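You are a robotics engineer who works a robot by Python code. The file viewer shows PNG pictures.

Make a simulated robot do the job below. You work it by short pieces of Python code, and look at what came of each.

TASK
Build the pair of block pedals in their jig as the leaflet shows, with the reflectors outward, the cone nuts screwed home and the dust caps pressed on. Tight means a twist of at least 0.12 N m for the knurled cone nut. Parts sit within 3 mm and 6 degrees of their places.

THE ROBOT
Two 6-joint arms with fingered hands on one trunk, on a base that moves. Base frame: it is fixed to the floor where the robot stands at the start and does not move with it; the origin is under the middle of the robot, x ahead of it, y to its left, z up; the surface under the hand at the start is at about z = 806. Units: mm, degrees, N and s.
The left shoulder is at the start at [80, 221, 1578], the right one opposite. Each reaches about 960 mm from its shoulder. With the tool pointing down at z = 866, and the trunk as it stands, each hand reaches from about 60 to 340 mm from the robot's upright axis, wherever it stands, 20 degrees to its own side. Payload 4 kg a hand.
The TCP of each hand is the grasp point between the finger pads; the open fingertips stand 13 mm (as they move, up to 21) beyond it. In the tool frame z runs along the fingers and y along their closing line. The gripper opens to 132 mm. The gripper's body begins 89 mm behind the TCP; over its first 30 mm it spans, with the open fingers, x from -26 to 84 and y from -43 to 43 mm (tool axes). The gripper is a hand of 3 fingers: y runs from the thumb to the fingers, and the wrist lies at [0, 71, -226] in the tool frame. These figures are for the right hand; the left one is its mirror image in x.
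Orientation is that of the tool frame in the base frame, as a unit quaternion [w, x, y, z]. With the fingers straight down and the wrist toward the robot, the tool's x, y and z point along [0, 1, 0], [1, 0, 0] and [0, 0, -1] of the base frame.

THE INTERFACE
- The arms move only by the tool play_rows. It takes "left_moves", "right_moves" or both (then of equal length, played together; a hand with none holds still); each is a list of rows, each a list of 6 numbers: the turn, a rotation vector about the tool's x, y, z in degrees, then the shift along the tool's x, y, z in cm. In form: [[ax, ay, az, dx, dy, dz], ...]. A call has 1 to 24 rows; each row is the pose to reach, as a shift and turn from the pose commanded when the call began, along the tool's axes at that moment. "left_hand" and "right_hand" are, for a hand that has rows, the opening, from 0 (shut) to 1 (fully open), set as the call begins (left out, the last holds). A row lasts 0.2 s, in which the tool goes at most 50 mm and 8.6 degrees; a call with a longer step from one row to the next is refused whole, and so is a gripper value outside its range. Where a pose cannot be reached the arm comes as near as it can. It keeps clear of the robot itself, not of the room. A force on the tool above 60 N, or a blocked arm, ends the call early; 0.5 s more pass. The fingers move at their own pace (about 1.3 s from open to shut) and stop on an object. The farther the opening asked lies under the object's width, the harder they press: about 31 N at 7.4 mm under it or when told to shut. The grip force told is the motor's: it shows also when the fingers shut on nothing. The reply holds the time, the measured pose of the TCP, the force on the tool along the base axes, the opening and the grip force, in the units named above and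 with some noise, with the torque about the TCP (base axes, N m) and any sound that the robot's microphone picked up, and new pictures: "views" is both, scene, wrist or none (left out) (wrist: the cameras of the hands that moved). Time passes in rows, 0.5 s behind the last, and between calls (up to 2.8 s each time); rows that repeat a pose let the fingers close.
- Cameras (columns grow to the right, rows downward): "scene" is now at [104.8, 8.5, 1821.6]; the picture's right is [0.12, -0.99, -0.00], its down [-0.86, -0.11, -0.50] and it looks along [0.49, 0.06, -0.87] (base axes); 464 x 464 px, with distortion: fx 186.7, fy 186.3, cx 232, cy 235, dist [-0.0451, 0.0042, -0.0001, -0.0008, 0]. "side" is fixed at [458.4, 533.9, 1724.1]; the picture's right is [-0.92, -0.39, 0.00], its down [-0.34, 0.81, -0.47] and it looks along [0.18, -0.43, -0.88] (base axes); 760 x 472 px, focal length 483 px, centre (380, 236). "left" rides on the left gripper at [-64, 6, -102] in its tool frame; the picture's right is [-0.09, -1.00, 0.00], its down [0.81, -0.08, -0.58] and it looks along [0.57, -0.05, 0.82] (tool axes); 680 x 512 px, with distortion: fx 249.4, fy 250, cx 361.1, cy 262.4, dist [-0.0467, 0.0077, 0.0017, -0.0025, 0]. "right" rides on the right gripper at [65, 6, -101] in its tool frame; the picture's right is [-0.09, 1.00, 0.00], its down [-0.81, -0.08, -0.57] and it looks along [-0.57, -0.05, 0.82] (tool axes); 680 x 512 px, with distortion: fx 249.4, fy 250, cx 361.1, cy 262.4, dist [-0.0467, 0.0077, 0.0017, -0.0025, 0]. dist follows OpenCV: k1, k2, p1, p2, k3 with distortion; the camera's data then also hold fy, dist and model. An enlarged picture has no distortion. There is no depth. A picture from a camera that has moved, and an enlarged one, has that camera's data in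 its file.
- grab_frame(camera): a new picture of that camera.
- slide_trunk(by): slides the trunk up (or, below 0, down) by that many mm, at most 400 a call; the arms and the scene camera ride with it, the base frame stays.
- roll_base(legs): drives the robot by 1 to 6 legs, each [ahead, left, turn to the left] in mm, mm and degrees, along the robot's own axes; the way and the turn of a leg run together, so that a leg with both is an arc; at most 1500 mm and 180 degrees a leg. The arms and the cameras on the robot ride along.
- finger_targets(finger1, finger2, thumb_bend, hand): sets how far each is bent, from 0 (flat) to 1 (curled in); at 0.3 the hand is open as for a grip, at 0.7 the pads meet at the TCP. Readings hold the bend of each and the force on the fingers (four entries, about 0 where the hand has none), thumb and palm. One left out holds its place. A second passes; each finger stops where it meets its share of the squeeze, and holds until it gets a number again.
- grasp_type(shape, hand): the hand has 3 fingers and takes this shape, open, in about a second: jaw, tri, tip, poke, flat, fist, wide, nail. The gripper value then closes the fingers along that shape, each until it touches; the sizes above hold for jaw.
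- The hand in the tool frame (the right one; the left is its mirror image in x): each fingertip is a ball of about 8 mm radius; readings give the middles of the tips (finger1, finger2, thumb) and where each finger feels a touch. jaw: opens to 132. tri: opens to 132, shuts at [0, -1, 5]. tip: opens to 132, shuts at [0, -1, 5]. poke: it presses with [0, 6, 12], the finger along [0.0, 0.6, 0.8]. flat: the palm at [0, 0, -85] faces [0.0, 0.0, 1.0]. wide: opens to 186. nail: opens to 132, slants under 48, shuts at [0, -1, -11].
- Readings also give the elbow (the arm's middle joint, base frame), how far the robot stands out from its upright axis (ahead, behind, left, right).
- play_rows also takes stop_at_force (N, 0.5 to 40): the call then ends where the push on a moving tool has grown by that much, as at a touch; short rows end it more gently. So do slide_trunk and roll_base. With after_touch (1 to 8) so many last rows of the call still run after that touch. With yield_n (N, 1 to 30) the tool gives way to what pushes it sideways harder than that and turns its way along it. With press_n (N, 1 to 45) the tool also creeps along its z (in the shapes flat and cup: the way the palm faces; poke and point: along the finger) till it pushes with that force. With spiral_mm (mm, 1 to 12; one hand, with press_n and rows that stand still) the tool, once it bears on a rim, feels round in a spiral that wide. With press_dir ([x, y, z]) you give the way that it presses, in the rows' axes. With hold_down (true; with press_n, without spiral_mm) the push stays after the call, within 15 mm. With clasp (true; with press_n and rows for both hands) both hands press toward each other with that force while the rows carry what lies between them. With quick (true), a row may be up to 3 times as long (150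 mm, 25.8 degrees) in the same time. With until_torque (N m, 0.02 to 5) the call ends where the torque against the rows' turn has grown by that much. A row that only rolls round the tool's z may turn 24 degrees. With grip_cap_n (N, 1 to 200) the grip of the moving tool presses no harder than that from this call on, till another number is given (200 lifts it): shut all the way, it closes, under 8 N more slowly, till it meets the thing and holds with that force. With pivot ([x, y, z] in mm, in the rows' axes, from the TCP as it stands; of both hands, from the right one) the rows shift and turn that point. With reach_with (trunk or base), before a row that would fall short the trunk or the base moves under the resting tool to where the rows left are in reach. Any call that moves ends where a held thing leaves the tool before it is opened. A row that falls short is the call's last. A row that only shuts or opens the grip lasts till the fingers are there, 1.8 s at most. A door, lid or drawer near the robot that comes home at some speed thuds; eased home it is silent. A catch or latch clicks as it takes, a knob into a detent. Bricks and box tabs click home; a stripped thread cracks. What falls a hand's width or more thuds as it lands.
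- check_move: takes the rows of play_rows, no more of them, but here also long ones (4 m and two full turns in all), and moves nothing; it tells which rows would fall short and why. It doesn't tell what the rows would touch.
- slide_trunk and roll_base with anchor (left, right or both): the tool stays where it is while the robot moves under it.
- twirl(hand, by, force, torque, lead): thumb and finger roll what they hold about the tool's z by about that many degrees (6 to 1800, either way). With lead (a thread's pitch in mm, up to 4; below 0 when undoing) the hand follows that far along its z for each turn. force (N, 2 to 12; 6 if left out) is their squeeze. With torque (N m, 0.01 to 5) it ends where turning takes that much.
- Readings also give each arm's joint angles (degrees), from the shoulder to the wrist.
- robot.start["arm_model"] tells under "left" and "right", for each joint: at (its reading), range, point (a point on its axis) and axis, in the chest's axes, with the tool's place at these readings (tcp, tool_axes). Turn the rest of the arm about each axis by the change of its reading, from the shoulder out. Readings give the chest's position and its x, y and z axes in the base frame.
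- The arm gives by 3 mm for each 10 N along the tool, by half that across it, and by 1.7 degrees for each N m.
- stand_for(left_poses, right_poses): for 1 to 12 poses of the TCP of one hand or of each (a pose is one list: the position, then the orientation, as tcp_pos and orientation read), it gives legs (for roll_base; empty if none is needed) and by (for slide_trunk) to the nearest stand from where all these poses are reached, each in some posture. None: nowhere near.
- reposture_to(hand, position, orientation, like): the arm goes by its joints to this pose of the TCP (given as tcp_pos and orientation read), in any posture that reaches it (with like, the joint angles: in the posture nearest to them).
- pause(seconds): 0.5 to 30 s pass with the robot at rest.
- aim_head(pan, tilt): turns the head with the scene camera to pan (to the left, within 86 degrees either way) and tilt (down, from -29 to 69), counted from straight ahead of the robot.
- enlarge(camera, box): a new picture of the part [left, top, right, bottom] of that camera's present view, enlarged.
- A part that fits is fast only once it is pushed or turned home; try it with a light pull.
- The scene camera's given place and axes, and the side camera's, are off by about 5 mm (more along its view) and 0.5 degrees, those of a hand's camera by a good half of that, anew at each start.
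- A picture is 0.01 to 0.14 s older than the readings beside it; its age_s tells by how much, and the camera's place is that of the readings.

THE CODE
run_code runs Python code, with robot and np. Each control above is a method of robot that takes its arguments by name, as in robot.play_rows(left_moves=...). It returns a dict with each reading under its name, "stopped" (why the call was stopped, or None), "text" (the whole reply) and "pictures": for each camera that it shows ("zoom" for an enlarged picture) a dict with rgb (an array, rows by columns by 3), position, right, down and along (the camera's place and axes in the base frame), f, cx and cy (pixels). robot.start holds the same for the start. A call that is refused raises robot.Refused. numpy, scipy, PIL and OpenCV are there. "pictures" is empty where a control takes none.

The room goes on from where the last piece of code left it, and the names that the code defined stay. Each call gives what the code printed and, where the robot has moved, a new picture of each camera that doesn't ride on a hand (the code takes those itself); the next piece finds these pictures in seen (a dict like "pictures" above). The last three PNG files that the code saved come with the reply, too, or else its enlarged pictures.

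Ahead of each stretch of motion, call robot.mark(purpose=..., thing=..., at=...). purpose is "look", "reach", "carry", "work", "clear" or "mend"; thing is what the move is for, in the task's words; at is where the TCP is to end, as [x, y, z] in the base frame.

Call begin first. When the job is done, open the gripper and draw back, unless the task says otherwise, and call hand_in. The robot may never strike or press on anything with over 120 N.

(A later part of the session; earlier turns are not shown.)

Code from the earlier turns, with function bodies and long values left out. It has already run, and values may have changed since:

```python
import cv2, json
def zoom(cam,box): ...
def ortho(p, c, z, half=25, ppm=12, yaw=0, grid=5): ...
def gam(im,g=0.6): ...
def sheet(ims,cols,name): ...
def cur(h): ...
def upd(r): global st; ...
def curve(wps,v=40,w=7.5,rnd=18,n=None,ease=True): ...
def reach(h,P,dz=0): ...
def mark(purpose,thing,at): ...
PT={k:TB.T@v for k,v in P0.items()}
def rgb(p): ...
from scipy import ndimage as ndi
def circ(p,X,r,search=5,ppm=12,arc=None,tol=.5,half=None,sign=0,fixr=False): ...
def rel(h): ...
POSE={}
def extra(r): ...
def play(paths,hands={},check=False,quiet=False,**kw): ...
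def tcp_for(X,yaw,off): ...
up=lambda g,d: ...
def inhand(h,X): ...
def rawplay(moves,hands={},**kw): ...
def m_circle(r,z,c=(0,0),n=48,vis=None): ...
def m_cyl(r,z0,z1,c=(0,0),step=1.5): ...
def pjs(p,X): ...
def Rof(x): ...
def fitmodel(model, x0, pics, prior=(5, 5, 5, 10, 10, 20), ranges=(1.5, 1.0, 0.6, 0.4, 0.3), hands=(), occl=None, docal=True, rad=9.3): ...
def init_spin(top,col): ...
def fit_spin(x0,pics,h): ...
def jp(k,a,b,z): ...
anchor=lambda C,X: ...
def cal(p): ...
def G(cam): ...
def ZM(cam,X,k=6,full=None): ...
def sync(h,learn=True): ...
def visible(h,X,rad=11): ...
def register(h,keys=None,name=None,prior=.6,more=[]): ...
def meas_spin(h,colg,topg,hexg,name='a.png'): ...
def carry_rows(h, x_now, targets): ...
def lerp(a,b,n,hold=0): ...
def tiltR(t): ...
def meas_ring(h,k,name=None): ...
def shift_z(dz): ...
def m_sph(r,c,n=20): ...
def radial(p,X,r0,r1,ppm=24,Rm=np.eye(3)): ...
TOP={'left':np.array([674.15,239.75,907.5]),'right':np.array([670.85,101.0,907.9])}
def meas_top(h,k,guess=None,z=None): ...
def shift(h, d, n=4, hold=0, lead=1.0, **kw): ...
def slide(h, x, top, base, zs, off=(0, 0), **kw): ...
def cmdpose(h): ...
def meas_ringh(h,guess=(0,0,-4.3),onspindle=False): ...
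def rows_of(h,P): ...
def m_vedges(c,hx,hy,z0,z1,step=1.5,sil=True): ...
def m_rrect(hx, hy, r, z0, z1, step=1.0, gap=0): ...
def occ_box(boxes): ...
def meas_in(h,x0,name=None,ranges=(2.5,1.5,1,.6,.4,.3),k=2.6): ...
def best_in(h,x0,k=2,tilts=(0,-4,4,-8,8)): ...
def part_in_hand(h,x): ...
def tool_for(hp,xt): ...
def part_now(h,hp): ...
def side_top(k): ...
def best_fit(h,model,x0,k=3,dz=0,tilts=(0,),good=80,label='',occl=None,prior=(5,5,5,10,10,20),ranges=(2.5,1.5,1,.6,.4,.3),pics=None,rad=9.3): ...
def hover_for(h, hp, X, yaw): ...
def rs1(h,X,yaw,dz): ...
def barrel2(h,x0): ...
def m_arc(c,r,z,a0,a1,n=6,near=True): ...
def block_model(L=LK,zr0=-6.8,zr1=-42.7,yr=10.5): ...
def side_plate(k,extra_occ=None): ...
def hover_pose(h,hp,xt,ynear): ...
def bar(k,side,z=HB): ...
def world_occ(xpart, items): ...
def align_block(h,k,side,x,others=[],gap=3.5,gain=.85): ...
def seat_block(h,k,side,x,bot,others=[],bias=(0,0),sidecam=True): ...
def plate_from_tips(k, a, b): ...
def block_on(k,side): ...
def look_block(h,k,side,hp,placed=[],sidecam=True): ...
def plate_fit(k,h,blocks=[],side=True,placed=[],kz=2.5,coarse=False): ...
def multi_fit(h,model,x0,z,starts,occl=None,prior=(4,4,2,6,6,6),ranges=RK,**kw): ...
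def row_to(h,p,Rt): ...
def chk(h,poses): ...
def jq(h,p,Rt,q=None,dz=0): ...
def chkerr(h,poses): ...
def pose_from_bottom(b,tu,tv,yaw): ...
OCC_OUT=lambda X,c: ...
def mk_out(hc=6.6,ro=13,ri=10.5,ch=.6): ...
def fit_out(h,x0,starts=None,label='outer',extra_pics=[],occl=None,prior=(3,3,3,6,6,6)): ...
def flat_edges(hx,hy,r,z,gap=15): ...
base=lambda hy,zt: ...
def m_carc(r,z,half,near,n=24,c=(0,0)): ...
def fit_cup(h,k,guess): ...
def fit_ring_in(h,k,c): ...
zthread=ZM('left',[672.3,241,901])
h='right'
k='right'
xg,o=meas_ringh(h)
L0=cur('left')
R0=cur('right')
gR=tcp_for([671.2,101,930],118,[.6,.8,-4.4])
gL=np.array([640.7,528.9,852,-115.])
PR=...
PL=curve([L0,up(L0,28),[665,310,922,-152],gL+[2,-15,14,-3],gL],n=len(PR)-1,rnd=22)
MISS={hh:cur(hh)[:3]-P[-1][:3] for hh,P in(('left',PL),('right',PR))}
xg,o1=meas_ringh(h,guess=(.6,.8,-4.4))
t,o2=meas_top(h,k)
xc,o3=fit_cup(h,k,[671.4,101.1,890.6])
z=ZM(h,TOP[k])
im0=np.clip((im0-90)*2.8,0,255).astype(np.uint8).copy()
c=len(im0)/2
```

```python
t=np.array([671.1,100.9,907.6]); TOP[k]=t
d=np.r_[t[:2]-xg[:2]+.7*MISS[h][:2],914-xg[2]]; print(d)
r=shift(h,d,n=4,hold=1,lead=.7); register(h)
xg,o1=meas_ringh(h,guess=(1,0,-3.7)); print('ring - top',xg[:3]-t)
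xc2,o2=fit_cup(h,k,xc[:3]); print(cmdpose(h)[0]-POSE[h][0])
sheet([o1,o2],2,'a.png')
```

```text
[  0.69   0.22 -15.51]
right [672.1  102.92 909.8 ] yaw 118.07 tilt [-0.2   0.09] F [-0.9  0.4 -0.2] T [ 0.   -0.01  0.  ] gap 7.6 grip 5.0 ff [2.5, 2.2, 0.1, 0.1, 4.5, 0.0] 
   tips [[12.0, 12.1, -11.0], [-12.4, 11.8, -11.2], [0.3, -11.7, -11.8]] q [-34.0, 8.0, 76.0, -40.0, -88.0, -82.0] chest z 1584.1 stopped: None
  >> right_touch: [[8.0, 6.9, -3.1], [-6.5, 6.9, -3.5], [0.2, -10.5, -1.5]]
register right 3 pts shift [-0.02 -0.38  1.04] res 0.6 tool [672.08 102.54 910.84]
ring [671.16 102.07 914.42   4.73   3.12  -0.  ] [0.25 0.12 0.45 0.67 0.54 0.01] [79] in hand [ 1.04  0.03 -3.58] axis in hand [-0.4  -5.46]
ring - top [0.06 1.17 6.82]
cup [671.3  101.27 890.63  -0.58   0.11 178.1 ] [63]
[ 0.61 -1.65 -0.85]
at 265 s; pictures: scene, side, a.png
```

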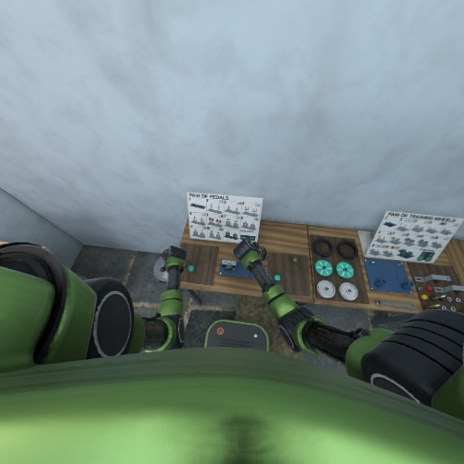

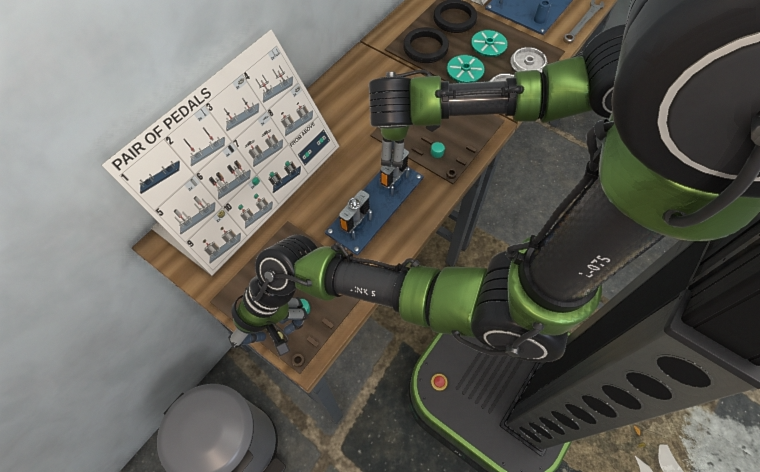

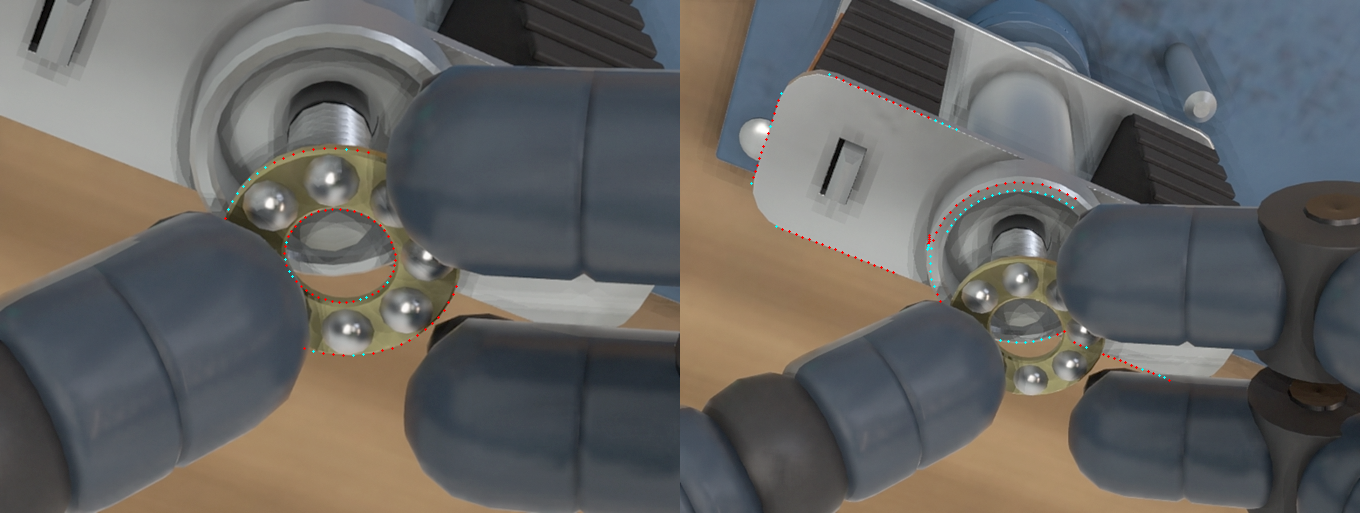

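```python
Rm=POSE[h][1]
pts=[(t[0],t[1]+.4,913.7),(t[0],t[1]+.1,912.6),(t[0],t[1]+.1,911),(t[0],t[1]+.1,909.3),(t[0],t[1]+.1,907.3),(671.2,101.1,905),(671.3,101.2,903),(671.3,101.2,901.7),(671.3,101.2,900.7),(671.3,101.2,900.1)]
r=rawplay({h:[np.r_[0,0,0,Rm.T@(np.array(q)-xg[:3])/10] for q in pts]},stop_at_force=2); register(h)
xg,o1=meas_ringh(h,guess=(1,0,-3.7))
sheet([o1,rgb(ZM('side',[671,101,895]))],2,'a.png')
```

```text
right [671.93 100.3  895.47] yaw 118.14 tilt [-0.17  0.1 ] F [0.1 0.9 1.1] T [-0.   -0.03 -0.01] gap 7.6 grip 5.2 ff [2.6, 2.4, 0.0, 0.1, 5.6, 0.0] 
   tips [[12.0, 12.1, -11.0], [-12.4, 11.8, -11.2], [0.3, -11.7, -11.8]] q [-33.0, 8.0, 72.0, -40.0, -86.0, -80.0] chest z 1584.1 stopped: None
  >> right_touch: [[7.6, 6.6, -3.6], [-7.0, 7.1, -2.6], [0.8, -9.7, -3.0]]
register right 3 pts shift [ 0.56 -0.07  0.19] res 2.3 tool [672.49 100.23 895.67]
ring [671.37  99.85 899.34   4.73   3.86   0.  ] [0.28 0.12 0.49 0.81 0.6  0.01] [55] in hand [ 1.17  0.2  -3.67] axis in hand [-1.07 -5.81]
at 268 s; pictures: scene, side, a.png
```

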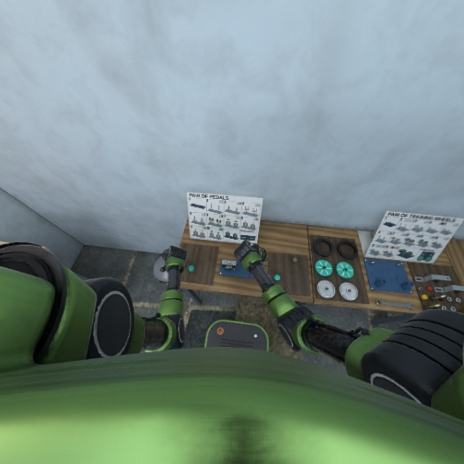

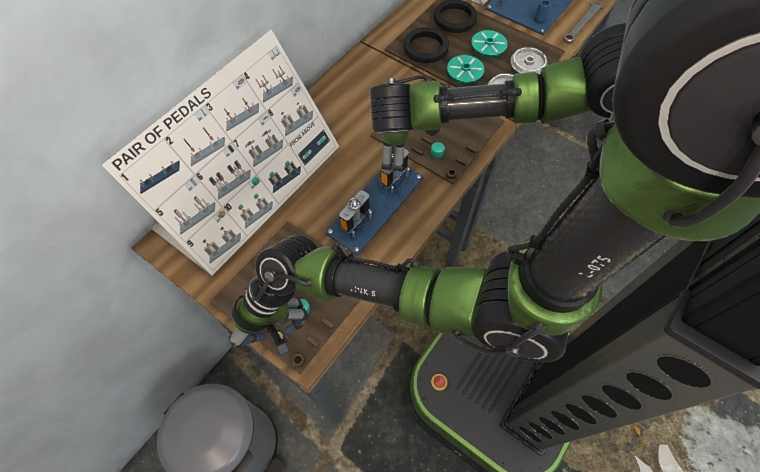

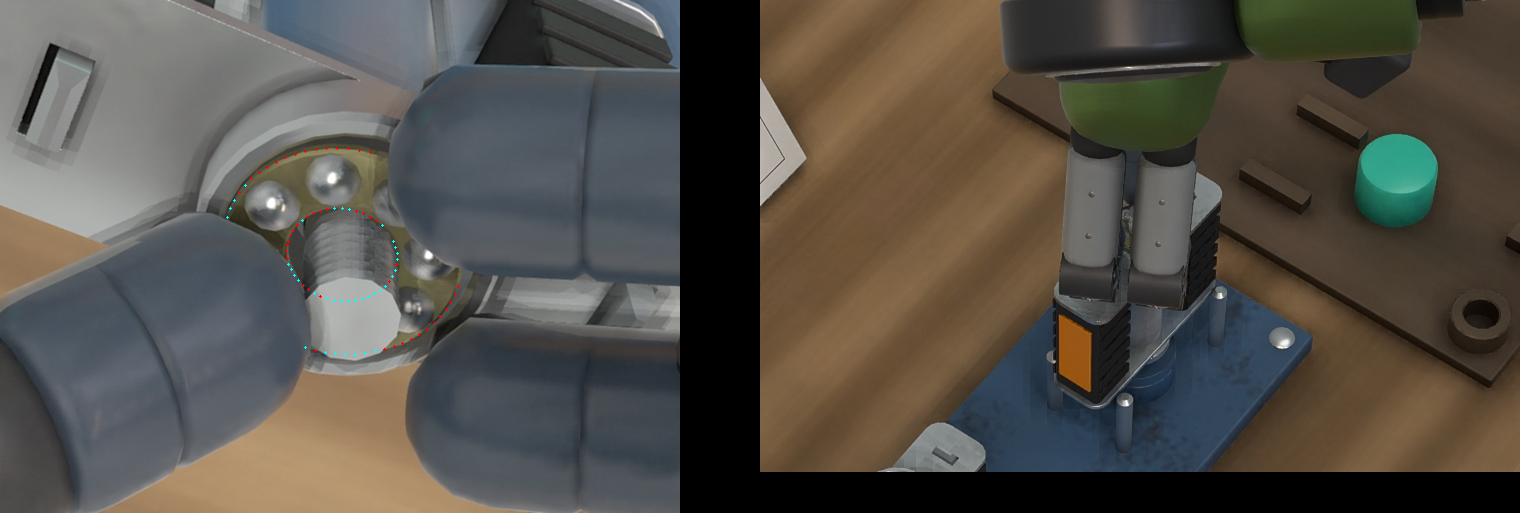

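```python
mark('clear','ball ring in right cup',cur(h))
r=rawplay({h:[np.zeros(6)]},hands={h:28/132}); register(h)
xc,o2=fit_cup(h,k,xc[:3])
sheet([rgb(ZM(h,[671.3,101,897])),o2,rgb(ZM('side',[672,241,885]))],2,'a.png')
```

```text
right [671.95 100.2  895.07] yaw 118.13 tilt [-0.17  0.11] F [-1.   0.1  0. ] T [ 0.02 -0.01  0.  ] gap 29.2 grip 0.1 ff [0.1, 0.1, 0.0, 0.0, 0.0, 0.0] 
   tips [[11.6, 23.1, -10.9], [-11.0, 22.5, -9.8], [-0.1, -22.9, -11.9]] q [-33.0, 8.0, 72.0, -40.0, -86.0, -80.0] chest z 1584.1 stopped: None
  >> left_mean force: [-0.09, -0.03, 0.13]
  >> right_mean force: [-0.33, -0.05, 0.54]
register right 2 pts shift [ 0.43 -0.17  0.12] res 0.5 tool [672.37 100.03 895.19]
cup [671.48 100.91 890.68  -0.39   0.1  178.92] [72]
at 269 s; pictures: scene, side, a.png
```

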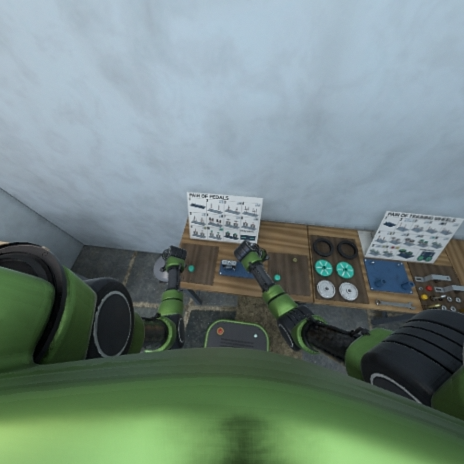

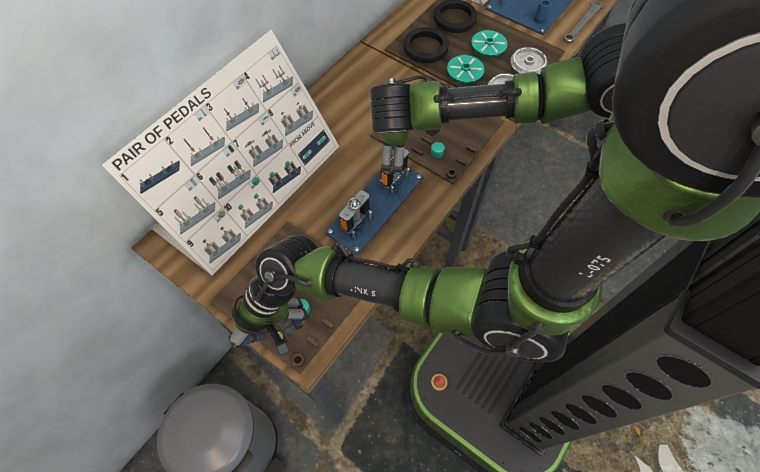

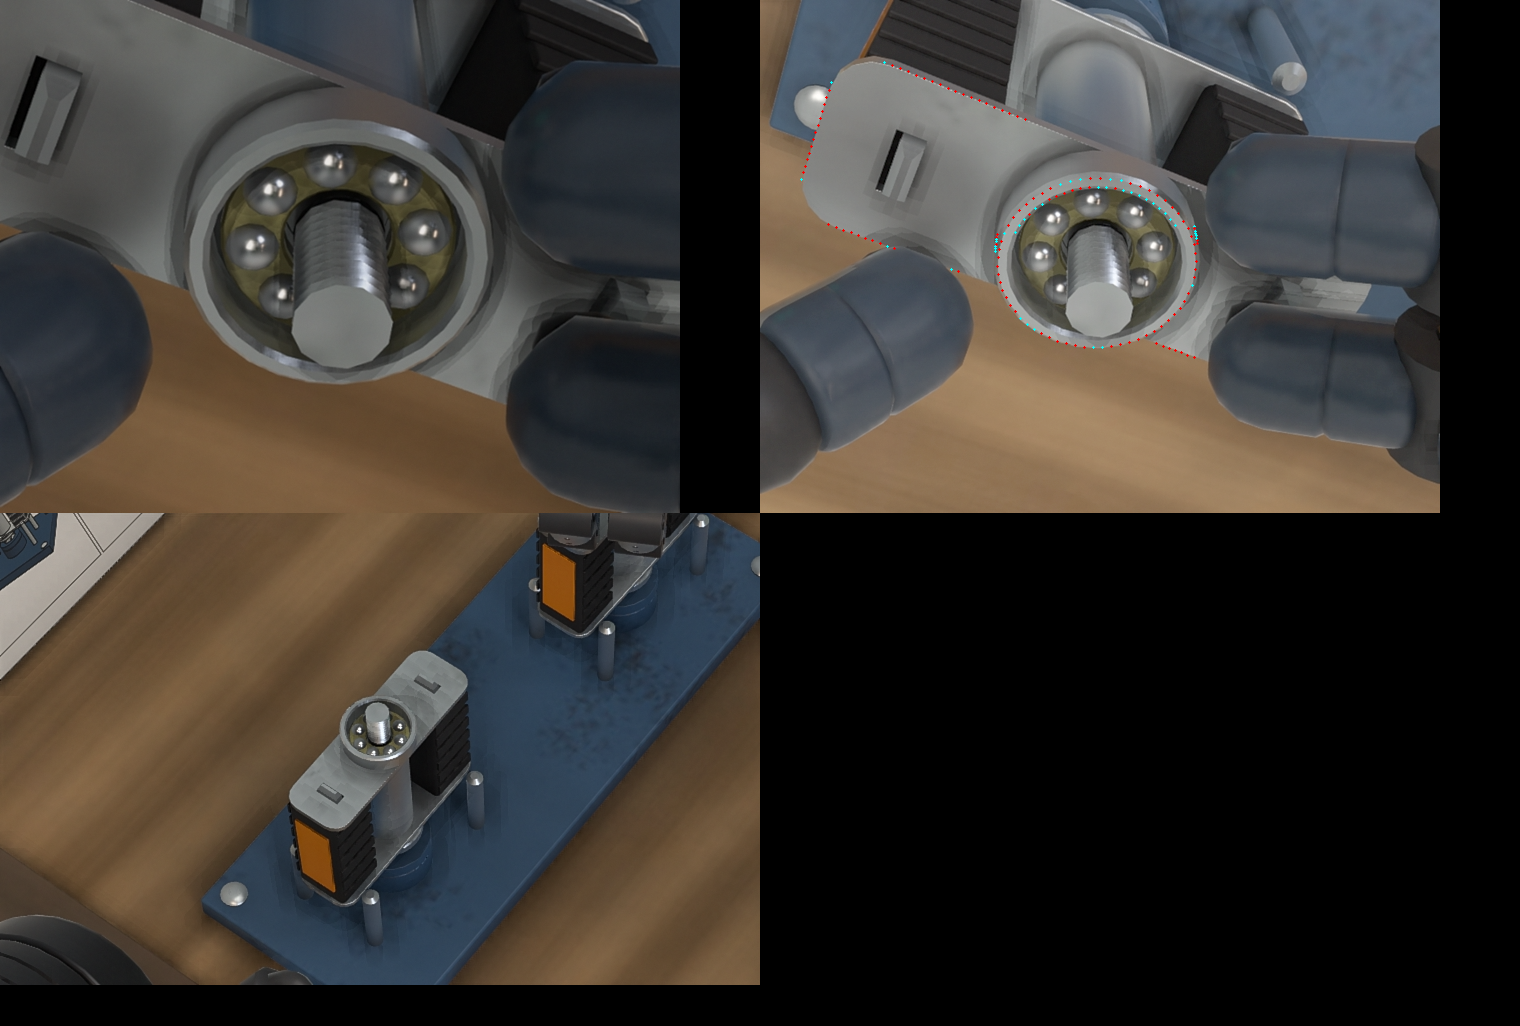

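```python
sync('left',learn=False)
zn=ZM('left',PT['Lnut'])
a=zoom('side',[172,200,252,280]); b=zoom('side',[215,165,295,245])
sheet([rgb(a),rgb(b),rgb(zn),gam(ortho(cal(zn),PT['Lnut'][:2],818.4,half=14,ppm=18,yaw=0,grid=2),.8)],2,'a.png')
# thread pitch: brightness along the near side of the left spindle
pz=cal(zthread); c=np.array([672.2,240.9]); dd=pz['position'][:2]-c; dd/=np.linalg.norm(dd)
zs_=np.arange(895,907.5,.05); out=[]
for ang in(-25,0,25):
    ca,sa=np.cos(np.radians(ang)),np.sin(np.radians(ang)); e=np.array([ca*dd[0]-sa*dd[1],sa*dd[0]+ca*dd[1]])
    u=pjs(pz,np.c_[np.tile(c+3.9*e,(len(zs_),1)),zs_]); v=ndi.map_coordinates(np.asarray(pz['rgb'],float).mean(2),[u[:,1],u[:,0]],order=1); v=v-ndi.gaussian_filter1d(v,20)
    ps=np.arange(.7,2.5,.01); s=[abs((v*np.exp(2j*np.pi*zs_/p)).sum()) for p in ps]; out.append(ps[np.argmax(s)])
print(out)
```

```text
[np.float64(1.3300000000000005), np.float64(1.3700000000000006), np.float64(1.3300000000000005)]
at 269 s; pictures: a.png
```

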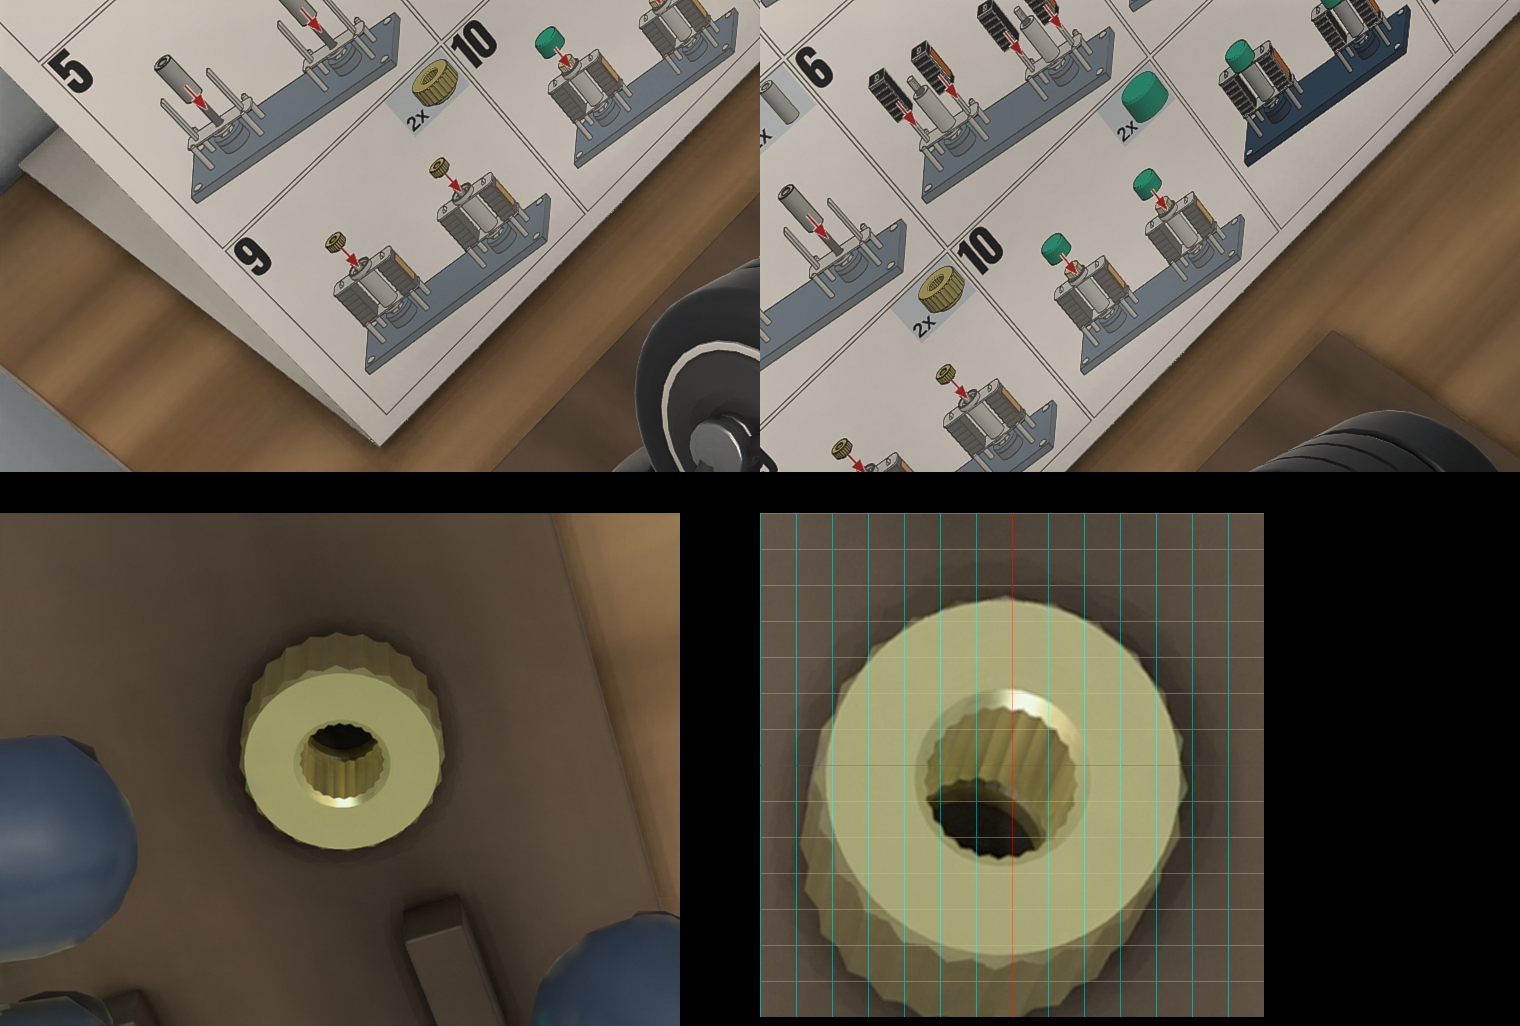

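```python
def mk_nut(H=11.8,r=10.25): return [m_circle(9.85,0,n=64),m_circle(4.85,0,n=40),m_cyl(r+.1,-H+1,-1,step=.7),m_carc(r,-H+.5,60,True,n=30)]
for H in(11,11.5,12,12.5):
    f=fitmodel(mk_nut(H),[640.1,529.4,818.4,0,0,0],[zn],hands=['left'],ranges=(1,.7,.5,.3,.25),prior=(3,3,3,6,6,.01),rad=8.8); print(H,f['x'],f['sd'],f['inl'])
    if H==12: fo=f
z2=ZM('left',PT['Lnut'],k=1.8); fs=ZM('side',[655,520,810],k=5)
sheet([fo['ov'][0],gam(ortho(cal(z2),PT['Lnut'][:2],811,half=60,ppm=5,yaw=0,grid=10),.7),rgb(ZM('side',PT['Rnut'],k=6))],2,'a.png')
```

```text
11 [639.84 529.44 818.84  -0.29  -0.11   0.  ] [0.12 0.05 0.25 0.3  0.39 0.01] [73]
11.5 [640.49 529.22 817.5   -0.16  -2.54  -0.  ] [0.13 0.05 0.27 0.33 0.4  0.01] [50]
12 [640.63 529.2  817.18  -0.24  -3.34  -0.  ] [0.13 0.05 0.27 0.32 0.39 0.01] [48]
12.5 [639.93 529.42 818.65  -0.41  -0.42   0.  ] [0.09 0.04 0.2  0.25 0.29 0.01] [79]
at 269 s; pictures: a.png
```

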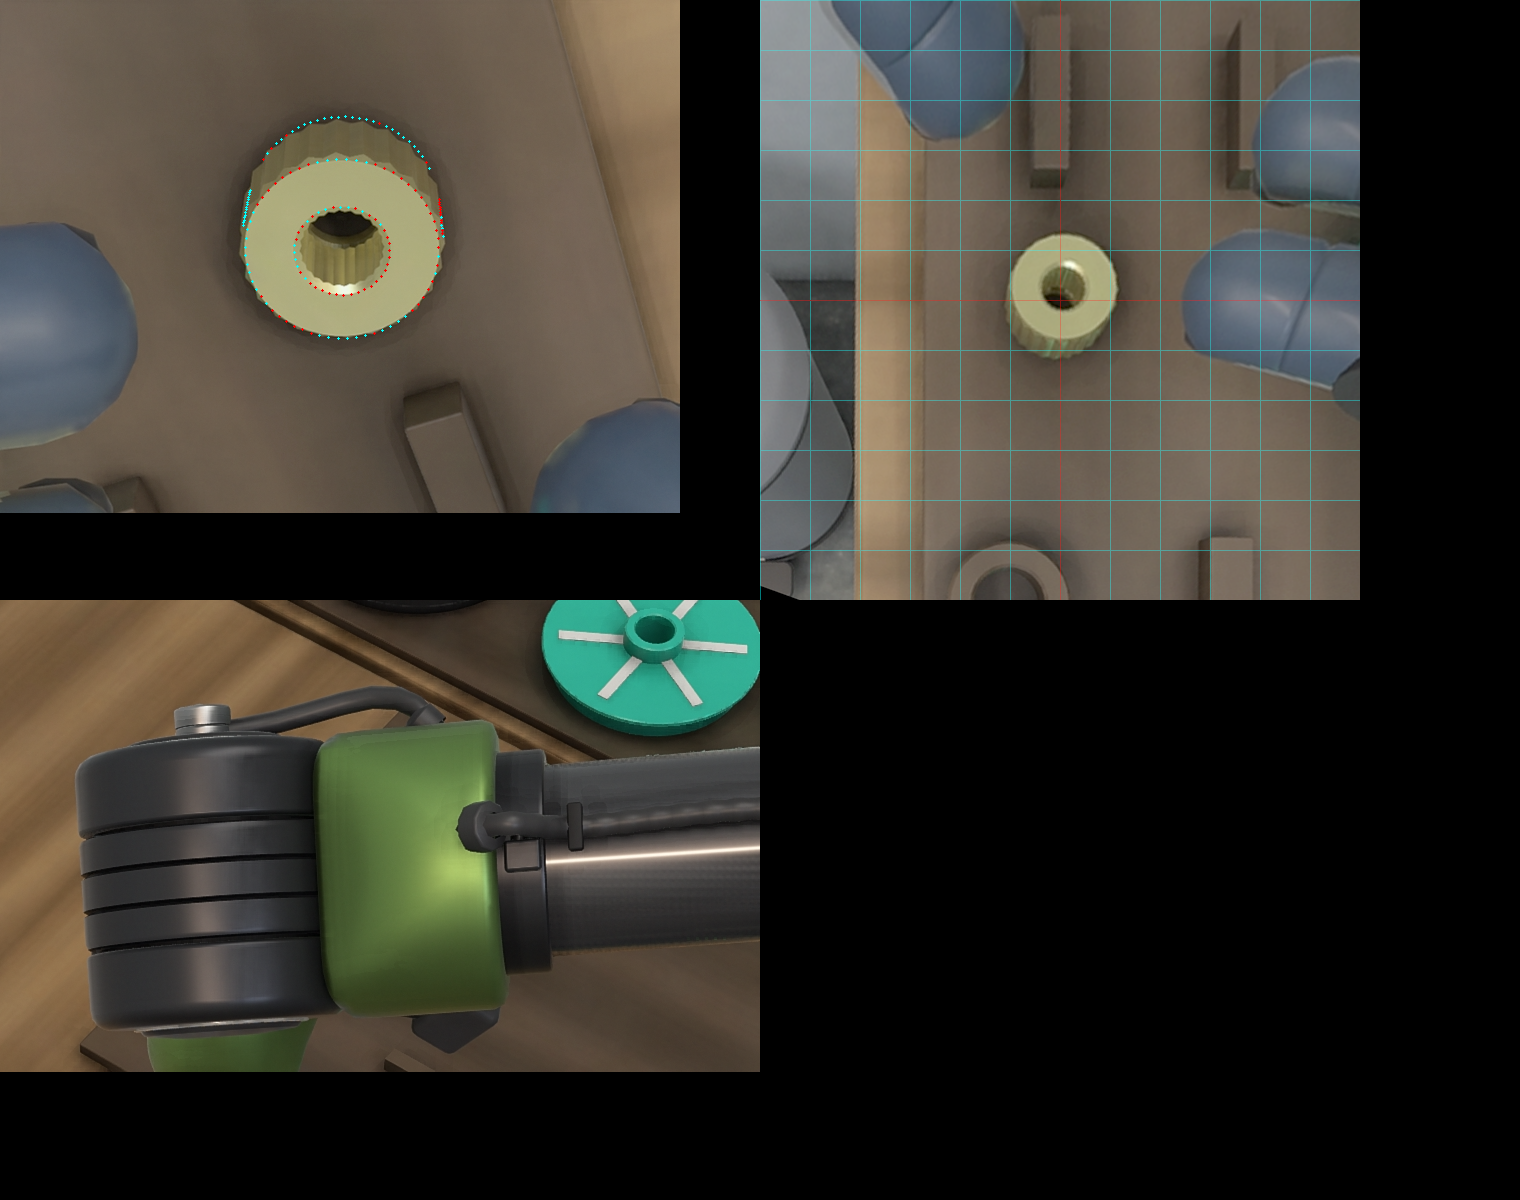

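```python
M_NUT=mk_nut(12.5); HN=12.
def fit_nut(h,x0,label='nut',starts=None,occl=None,prior=(3,3,3,6,6,.01),model=None):
    x0=np.array(x0,float); z=ZM(h,x0[:3]-[0,0,4]); Rm=POSE[h][1]
    S=starts or [np.r_[Rm@[dx,dy,0],t*Rm[0,0],t*Rm[1,0],0] for dx,dy in((0,0),(1.5,0),(-1.5,0),(0,1.5),(0,-1.5)) for t in(0,)]+[np.r_[0,0,0,a,b,0] for a,b in((3,0),(-3,0),(0,3),(0,-3))]
    res=multi_fit(h,model or M_NUT,x0,z,S,prior=prior,ranges=(1.5,1,.7,.5,.3,.25),rad=8.8,occl=occl); f=res[0]; x=f['x']
    print(label,x,f['sd'],f['inl'],'in hand',inhand(h,x[:3]),'axis in hand',np.degrees(Rm.T@Rof(x)[:,2])[:2]); return x,f['ov'][0]
xn=np.array([639.93,529.42,818.65,0,0,0])
mark('reach','cone nuts',[640,529.4,820.3])
r=upd(robot.grasp_type(shape='tip',hand='left')); extra(r); sync('left')
L0=cur('left'); R0=cur('right')
gL=tcp_for(xn[:3],-115,[0,1.8,0]); gL[2]=821; gR=np.array([758.45,-134.6,852,120.])
PR=curve([R0,up(R0,26),[700,20,918,119],gR+[-6,15,14,0],gR],v=40,rnd=22)
PL=np.r_[[L0]*(len(PR)-5),curve([L0,up(gL,10),gL],n=5,rnd=5)]
print(len(PR),reach('right',PR))
r=play({'left':PL,'right':PR},hands={'left':36/132})
xn,o1=fit_nut('left',xn); xnr,o2=fit_nut('right',[758.45,-134.6,818.6,0,0,0])
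sheet([o1,o2,rgb(ZM('side',[672,241,885])),rgb(ZM('side',[671,101,885]))],2,'a.png')
```

```text
9 27/4 29/4 33/4 38/4 43/4 48/4 53/4 56/2 52/2
left [641.54 530.68 820.38] yaw -114.99 tilt [-0.1   0.08] F [0.9 0.1 0. ] T [-0.04  0.02  0.02] gap 35.8 grip 0.0 ff [0.8, 0.1, 0.1, 0.1, 0.0, 0.1] 
   tips [[-12.3, 26.3, 6.5], [11.9, 26.5, 5.0], [-0.3, -26.5, 4.1]] q [16.0, -1.0, 70.0, -41.0, -48.0, -108.0] chest z 1582.7 stopped: None
   miss [ 0.85 -0.37 -0.62  0.01]
right [ 756.03 -134.35  856.09] yaw 119.86 tilt [0.   0.01] F [ 0.2 -0.1 -0.2] T [-0.03 -0.01 -0.01] gap 29.0 grip 0.0 ff [0.0, 0.0, 0.1, 0.0, 0.0, 0.1] 
   tips [[11.6, 23.1, -10.9], [-11.0, 22.5, -9.8], [-0.1, -22.9, -11.9]] q [0.0, 13.0, 58.0, -42.0, -56.0, -102.0] chest z 1582.7 stopped: None
   miss [-2.42  0.25  4.09 -0.14]
  >> left_touch: [[-9.7, 24.5, 15.5], -, -]
nut [639.95 529.39 818.02  -0.24   0.66  -0.  ] [0.08 0.04 0.15 0.26 0.24 0.01] [85] in hand [-0.89  1.84  2.36] axis in hand [ 0.37 -0.52]
nut [ 758.07 -134.19  818.04    0.64   -0.63   -0.  ] [0.09 0.05 0.23 0.26 0.3  0.01] [77] in hand [-1.85 -0.88 38.05] axis in hand [ 0.86 -0.23]
at 273 s; pictures: scene, side, a.png
```

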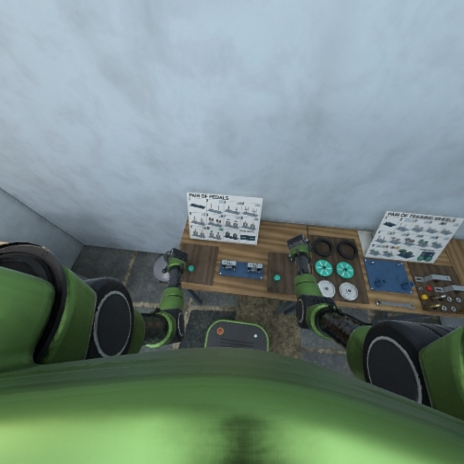

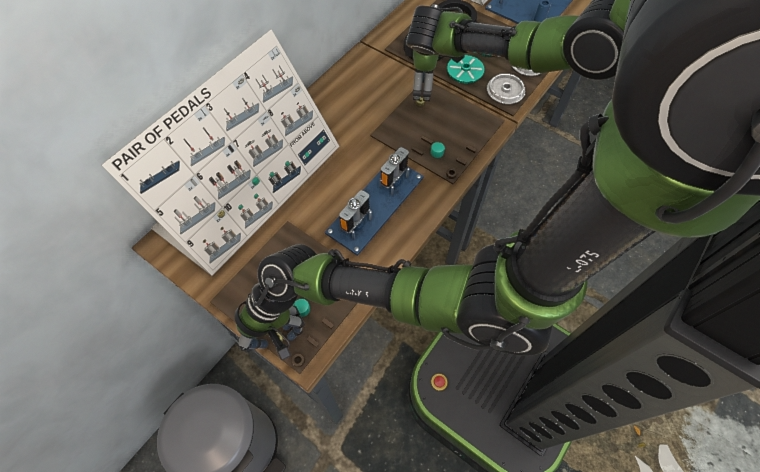

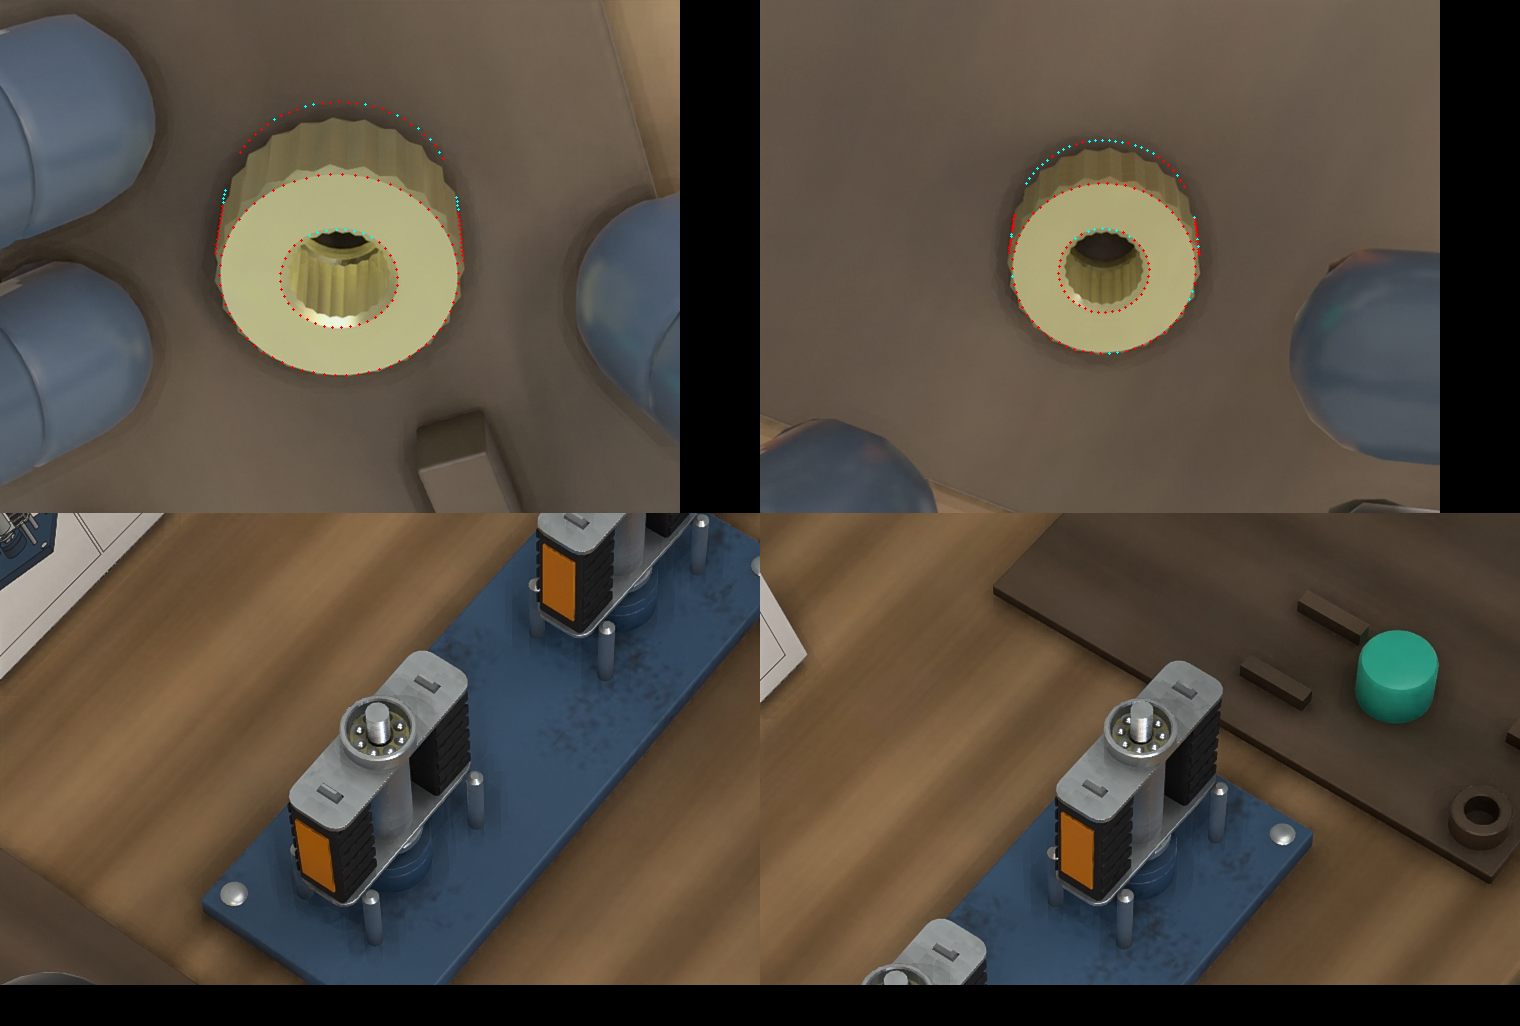

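```python
h='left'; k='left'; z=ZM(h,xn[:3]-[0,0,4])
for H in(9.5,10,10.5):
    f=fitmodel(mk_nut(H,10.2),xn,[z],hands=['left'],ranges=(.5,.3,.25),prior=(3,3,3,6,6,.01),rad=8.8); print(H,f['x'],f['inl'])
def side_top2(k):
    g=TOP[k]; zt=ZM('side',g); o=circ(zt,g,3.95,search=3,sign=-1,ppm=14,arc=(-150,50),fixr=True); print('side top',k,o['X'],o['r']); return o['X'],o['ov']
TS={};ims=[]
for kk in('left','right'): TS[kk],ov=side_top2(kk); ims.append(ov)
d=POSE[h][1]@(inhand(h,xn[:3])-[-.2,1.8,0]); d[2]=.5; Rm=POSE[h][1]
row=np.r_[0,0,0,Rm.T@d/10]
r=rawplay({h:[row]*3},hands={h:0},grip_cap_n=10)
M_NUT=mk_nut(10,10.2)
xn,o1=fit_nut(h,xn); sheet([o1]+ims,3,'a.png')
```

```text
9.5 [640.05 529.34 817.87  -0.01   0.41  -0.  ] [75]
10 [640.27 529.25 817.49  -0.05  -0.24  -0.  ] [67]
10.5 [640.   529.36 817.96  -0.08   0.55   0.  ] [72]
side top left [672.29 240.5  907.6 ] 3.9507710208860964
side top right [671.21 100.67 907.6 ] 3.9506410419557954
left [641.3  530.74 820.61] yaw -114.98 tilt [-0.13  0.09] F [ 0.8 -0.5  0.3] T [-0.01  0.02 -0.02] gap 11.3 grip 6.8 ff [3.4, 3.7, 0.0, 0.1, 6.6, 0.0] 
   tips [[-12.6, 11.9, 4.8], [12.2, 14.4, 4.9], [0.2, -14.8, 3.7]] q [16.0, -1.0, 70.0, -41.0, -48.0, -108.0] chest z 1582.7 stopped: None
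  >> left_mean force: [0.07, -0.12, -0.16]
  >> left_touch: [[-6.8, 8.0, 4.7], [8.5, 9.2, 5.7], [-0.3, -8.1, 3.8]]
  >> right_mean force: [0.09, 0.0, -0.19]
nut [641.21 528.53 817.97   1.66  -0.59  -0.  ] [0.15 0.07 0.26 0.51 0.51 0.01] [76] in hand [0.87 2.04 2.65] axis in hand [0.01 1.73]
at 274 s; pictures: scene, side
```

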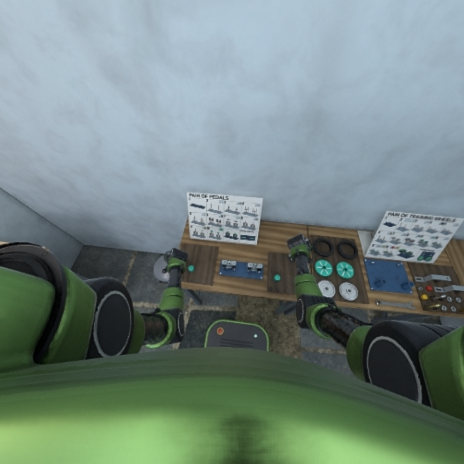

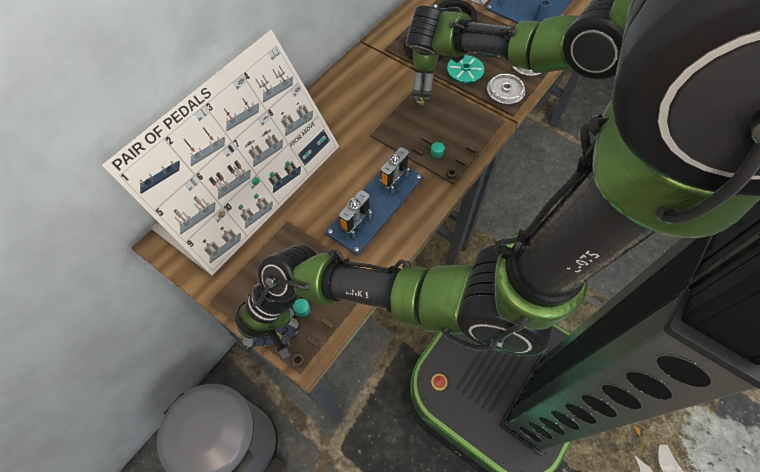

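```python
print([(y,rs1('left',[672.3,240.6,915],y,0)) for y in(-20,-40,-60,-90,-115,-150,-180,-200,-215)])
print([(y,rs1('right',[671.2,100.7,915],y,0)) for y in(20,40,60,90,115,150,180,200,215)])
hpn=part_in_hand(h,xn); L0=cur(h)
g,tl=hover_for(h,hpn,[672.3,240.6,931],-115); print(g,tl)
P=np.r_[[up(L0,5)],curve([up(L0,5),up(L0,40),[660,360,925,-115],g+[-1,12,1,0],g],v=40,rnd=25)]
mark('carry','cone nut onto left spindle',[672.3,240.6,920])
TILT={h:tl}; r=play({h:P}); TILT={}; MISS={h:cur(h)[:3]-P[-1][:3]}
register(h); xn,o1=fit_nut(h,np.r_[part_now(h,hpn)[:5],0]); xc,o2=fit_cup(h,k,[672.6,240.7,890.6])
TOP[k]=TS[k]; t,o3=meas_top(h,k)
sheet([o1,o2,o3,rgb(ZM('side',[672,241,905]))],2,'a.png')
```

```text
[(-20, ' -5/4(e62)'), (-40, ' -3/4(e63)'), (-60, '  1/4(e66)'), (-90, ' 13/4(e72)'), (-115, ' 26/4(e78)'), (-150, ' 49/4(e86)'), (-180, ' 22/5(e90)'), (-200, ' -9/5(e90)'), (-215, '-34/5(e90)')]
[(20, ' -3/4(e58)'), (40, ' -2/4(e58)'), (60, '  1/4(e61)'), (90, ' 11/4(e68)'), (115, ' 24/4(e75)'), (150, ' 46/4(e83)'), (180, ' 28/5(e87)'), (200, ' -2/5(e88)'), (215, '-27/5(e88)')]
[ 672.41  242.89  933.58 -115.  ] (np.float64(-0.7213461883768353), np.float64(-1.575155357726682))
left [672.18 242.7  933.11] yaw -114.91 tilt [-0.77 -1.54] F [ 0.3 -0.1 -0.2] T [-0.01 -0.02  0.02] gap 10.7 grip 7.1 ff [3.3, 4.0, 0.0, 0.0, 6.4, 0.1] 
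   tips [[-12.6, 11.9, 4.8], [11.8, 12.5, 4.3], [-0.4, -15.3, 4.0]] q [-28.0, 4.0, 84.0, -38.0, -90.0, -86.0] chest z 1583.7 stopped: None
   miss [-0.23 -0.18 -0.47  0.09]
  >> left_touch: [[-7.3, 7.8, 4.2], [7.9, 7.9, 4.2], [-0.7, -8.3, 3.6]]
register left 4 pts shift [ 0.63 -0.22 -0.04] res 2.5 tool [672.8  242.48 933.06]
nut [673.09 240.52 929.95  -0.57  -0.74  -0.  ] [0.14 0.07 0.25 0.51 0.49 0.01] [80] in hand [1.08 1.56 3.16] axis in hand [-0.96  1.51]
cup [672.84 240.54 890.62  -0.1   -1.19 181.78] [56]
top [667.47 242.89 907.6   -0.     0.    -0.62] [41] r 3.7753364637144053 from seat [-4.52  2.2  80.34]
at 277 s; pictures: scene, side, a.png
```

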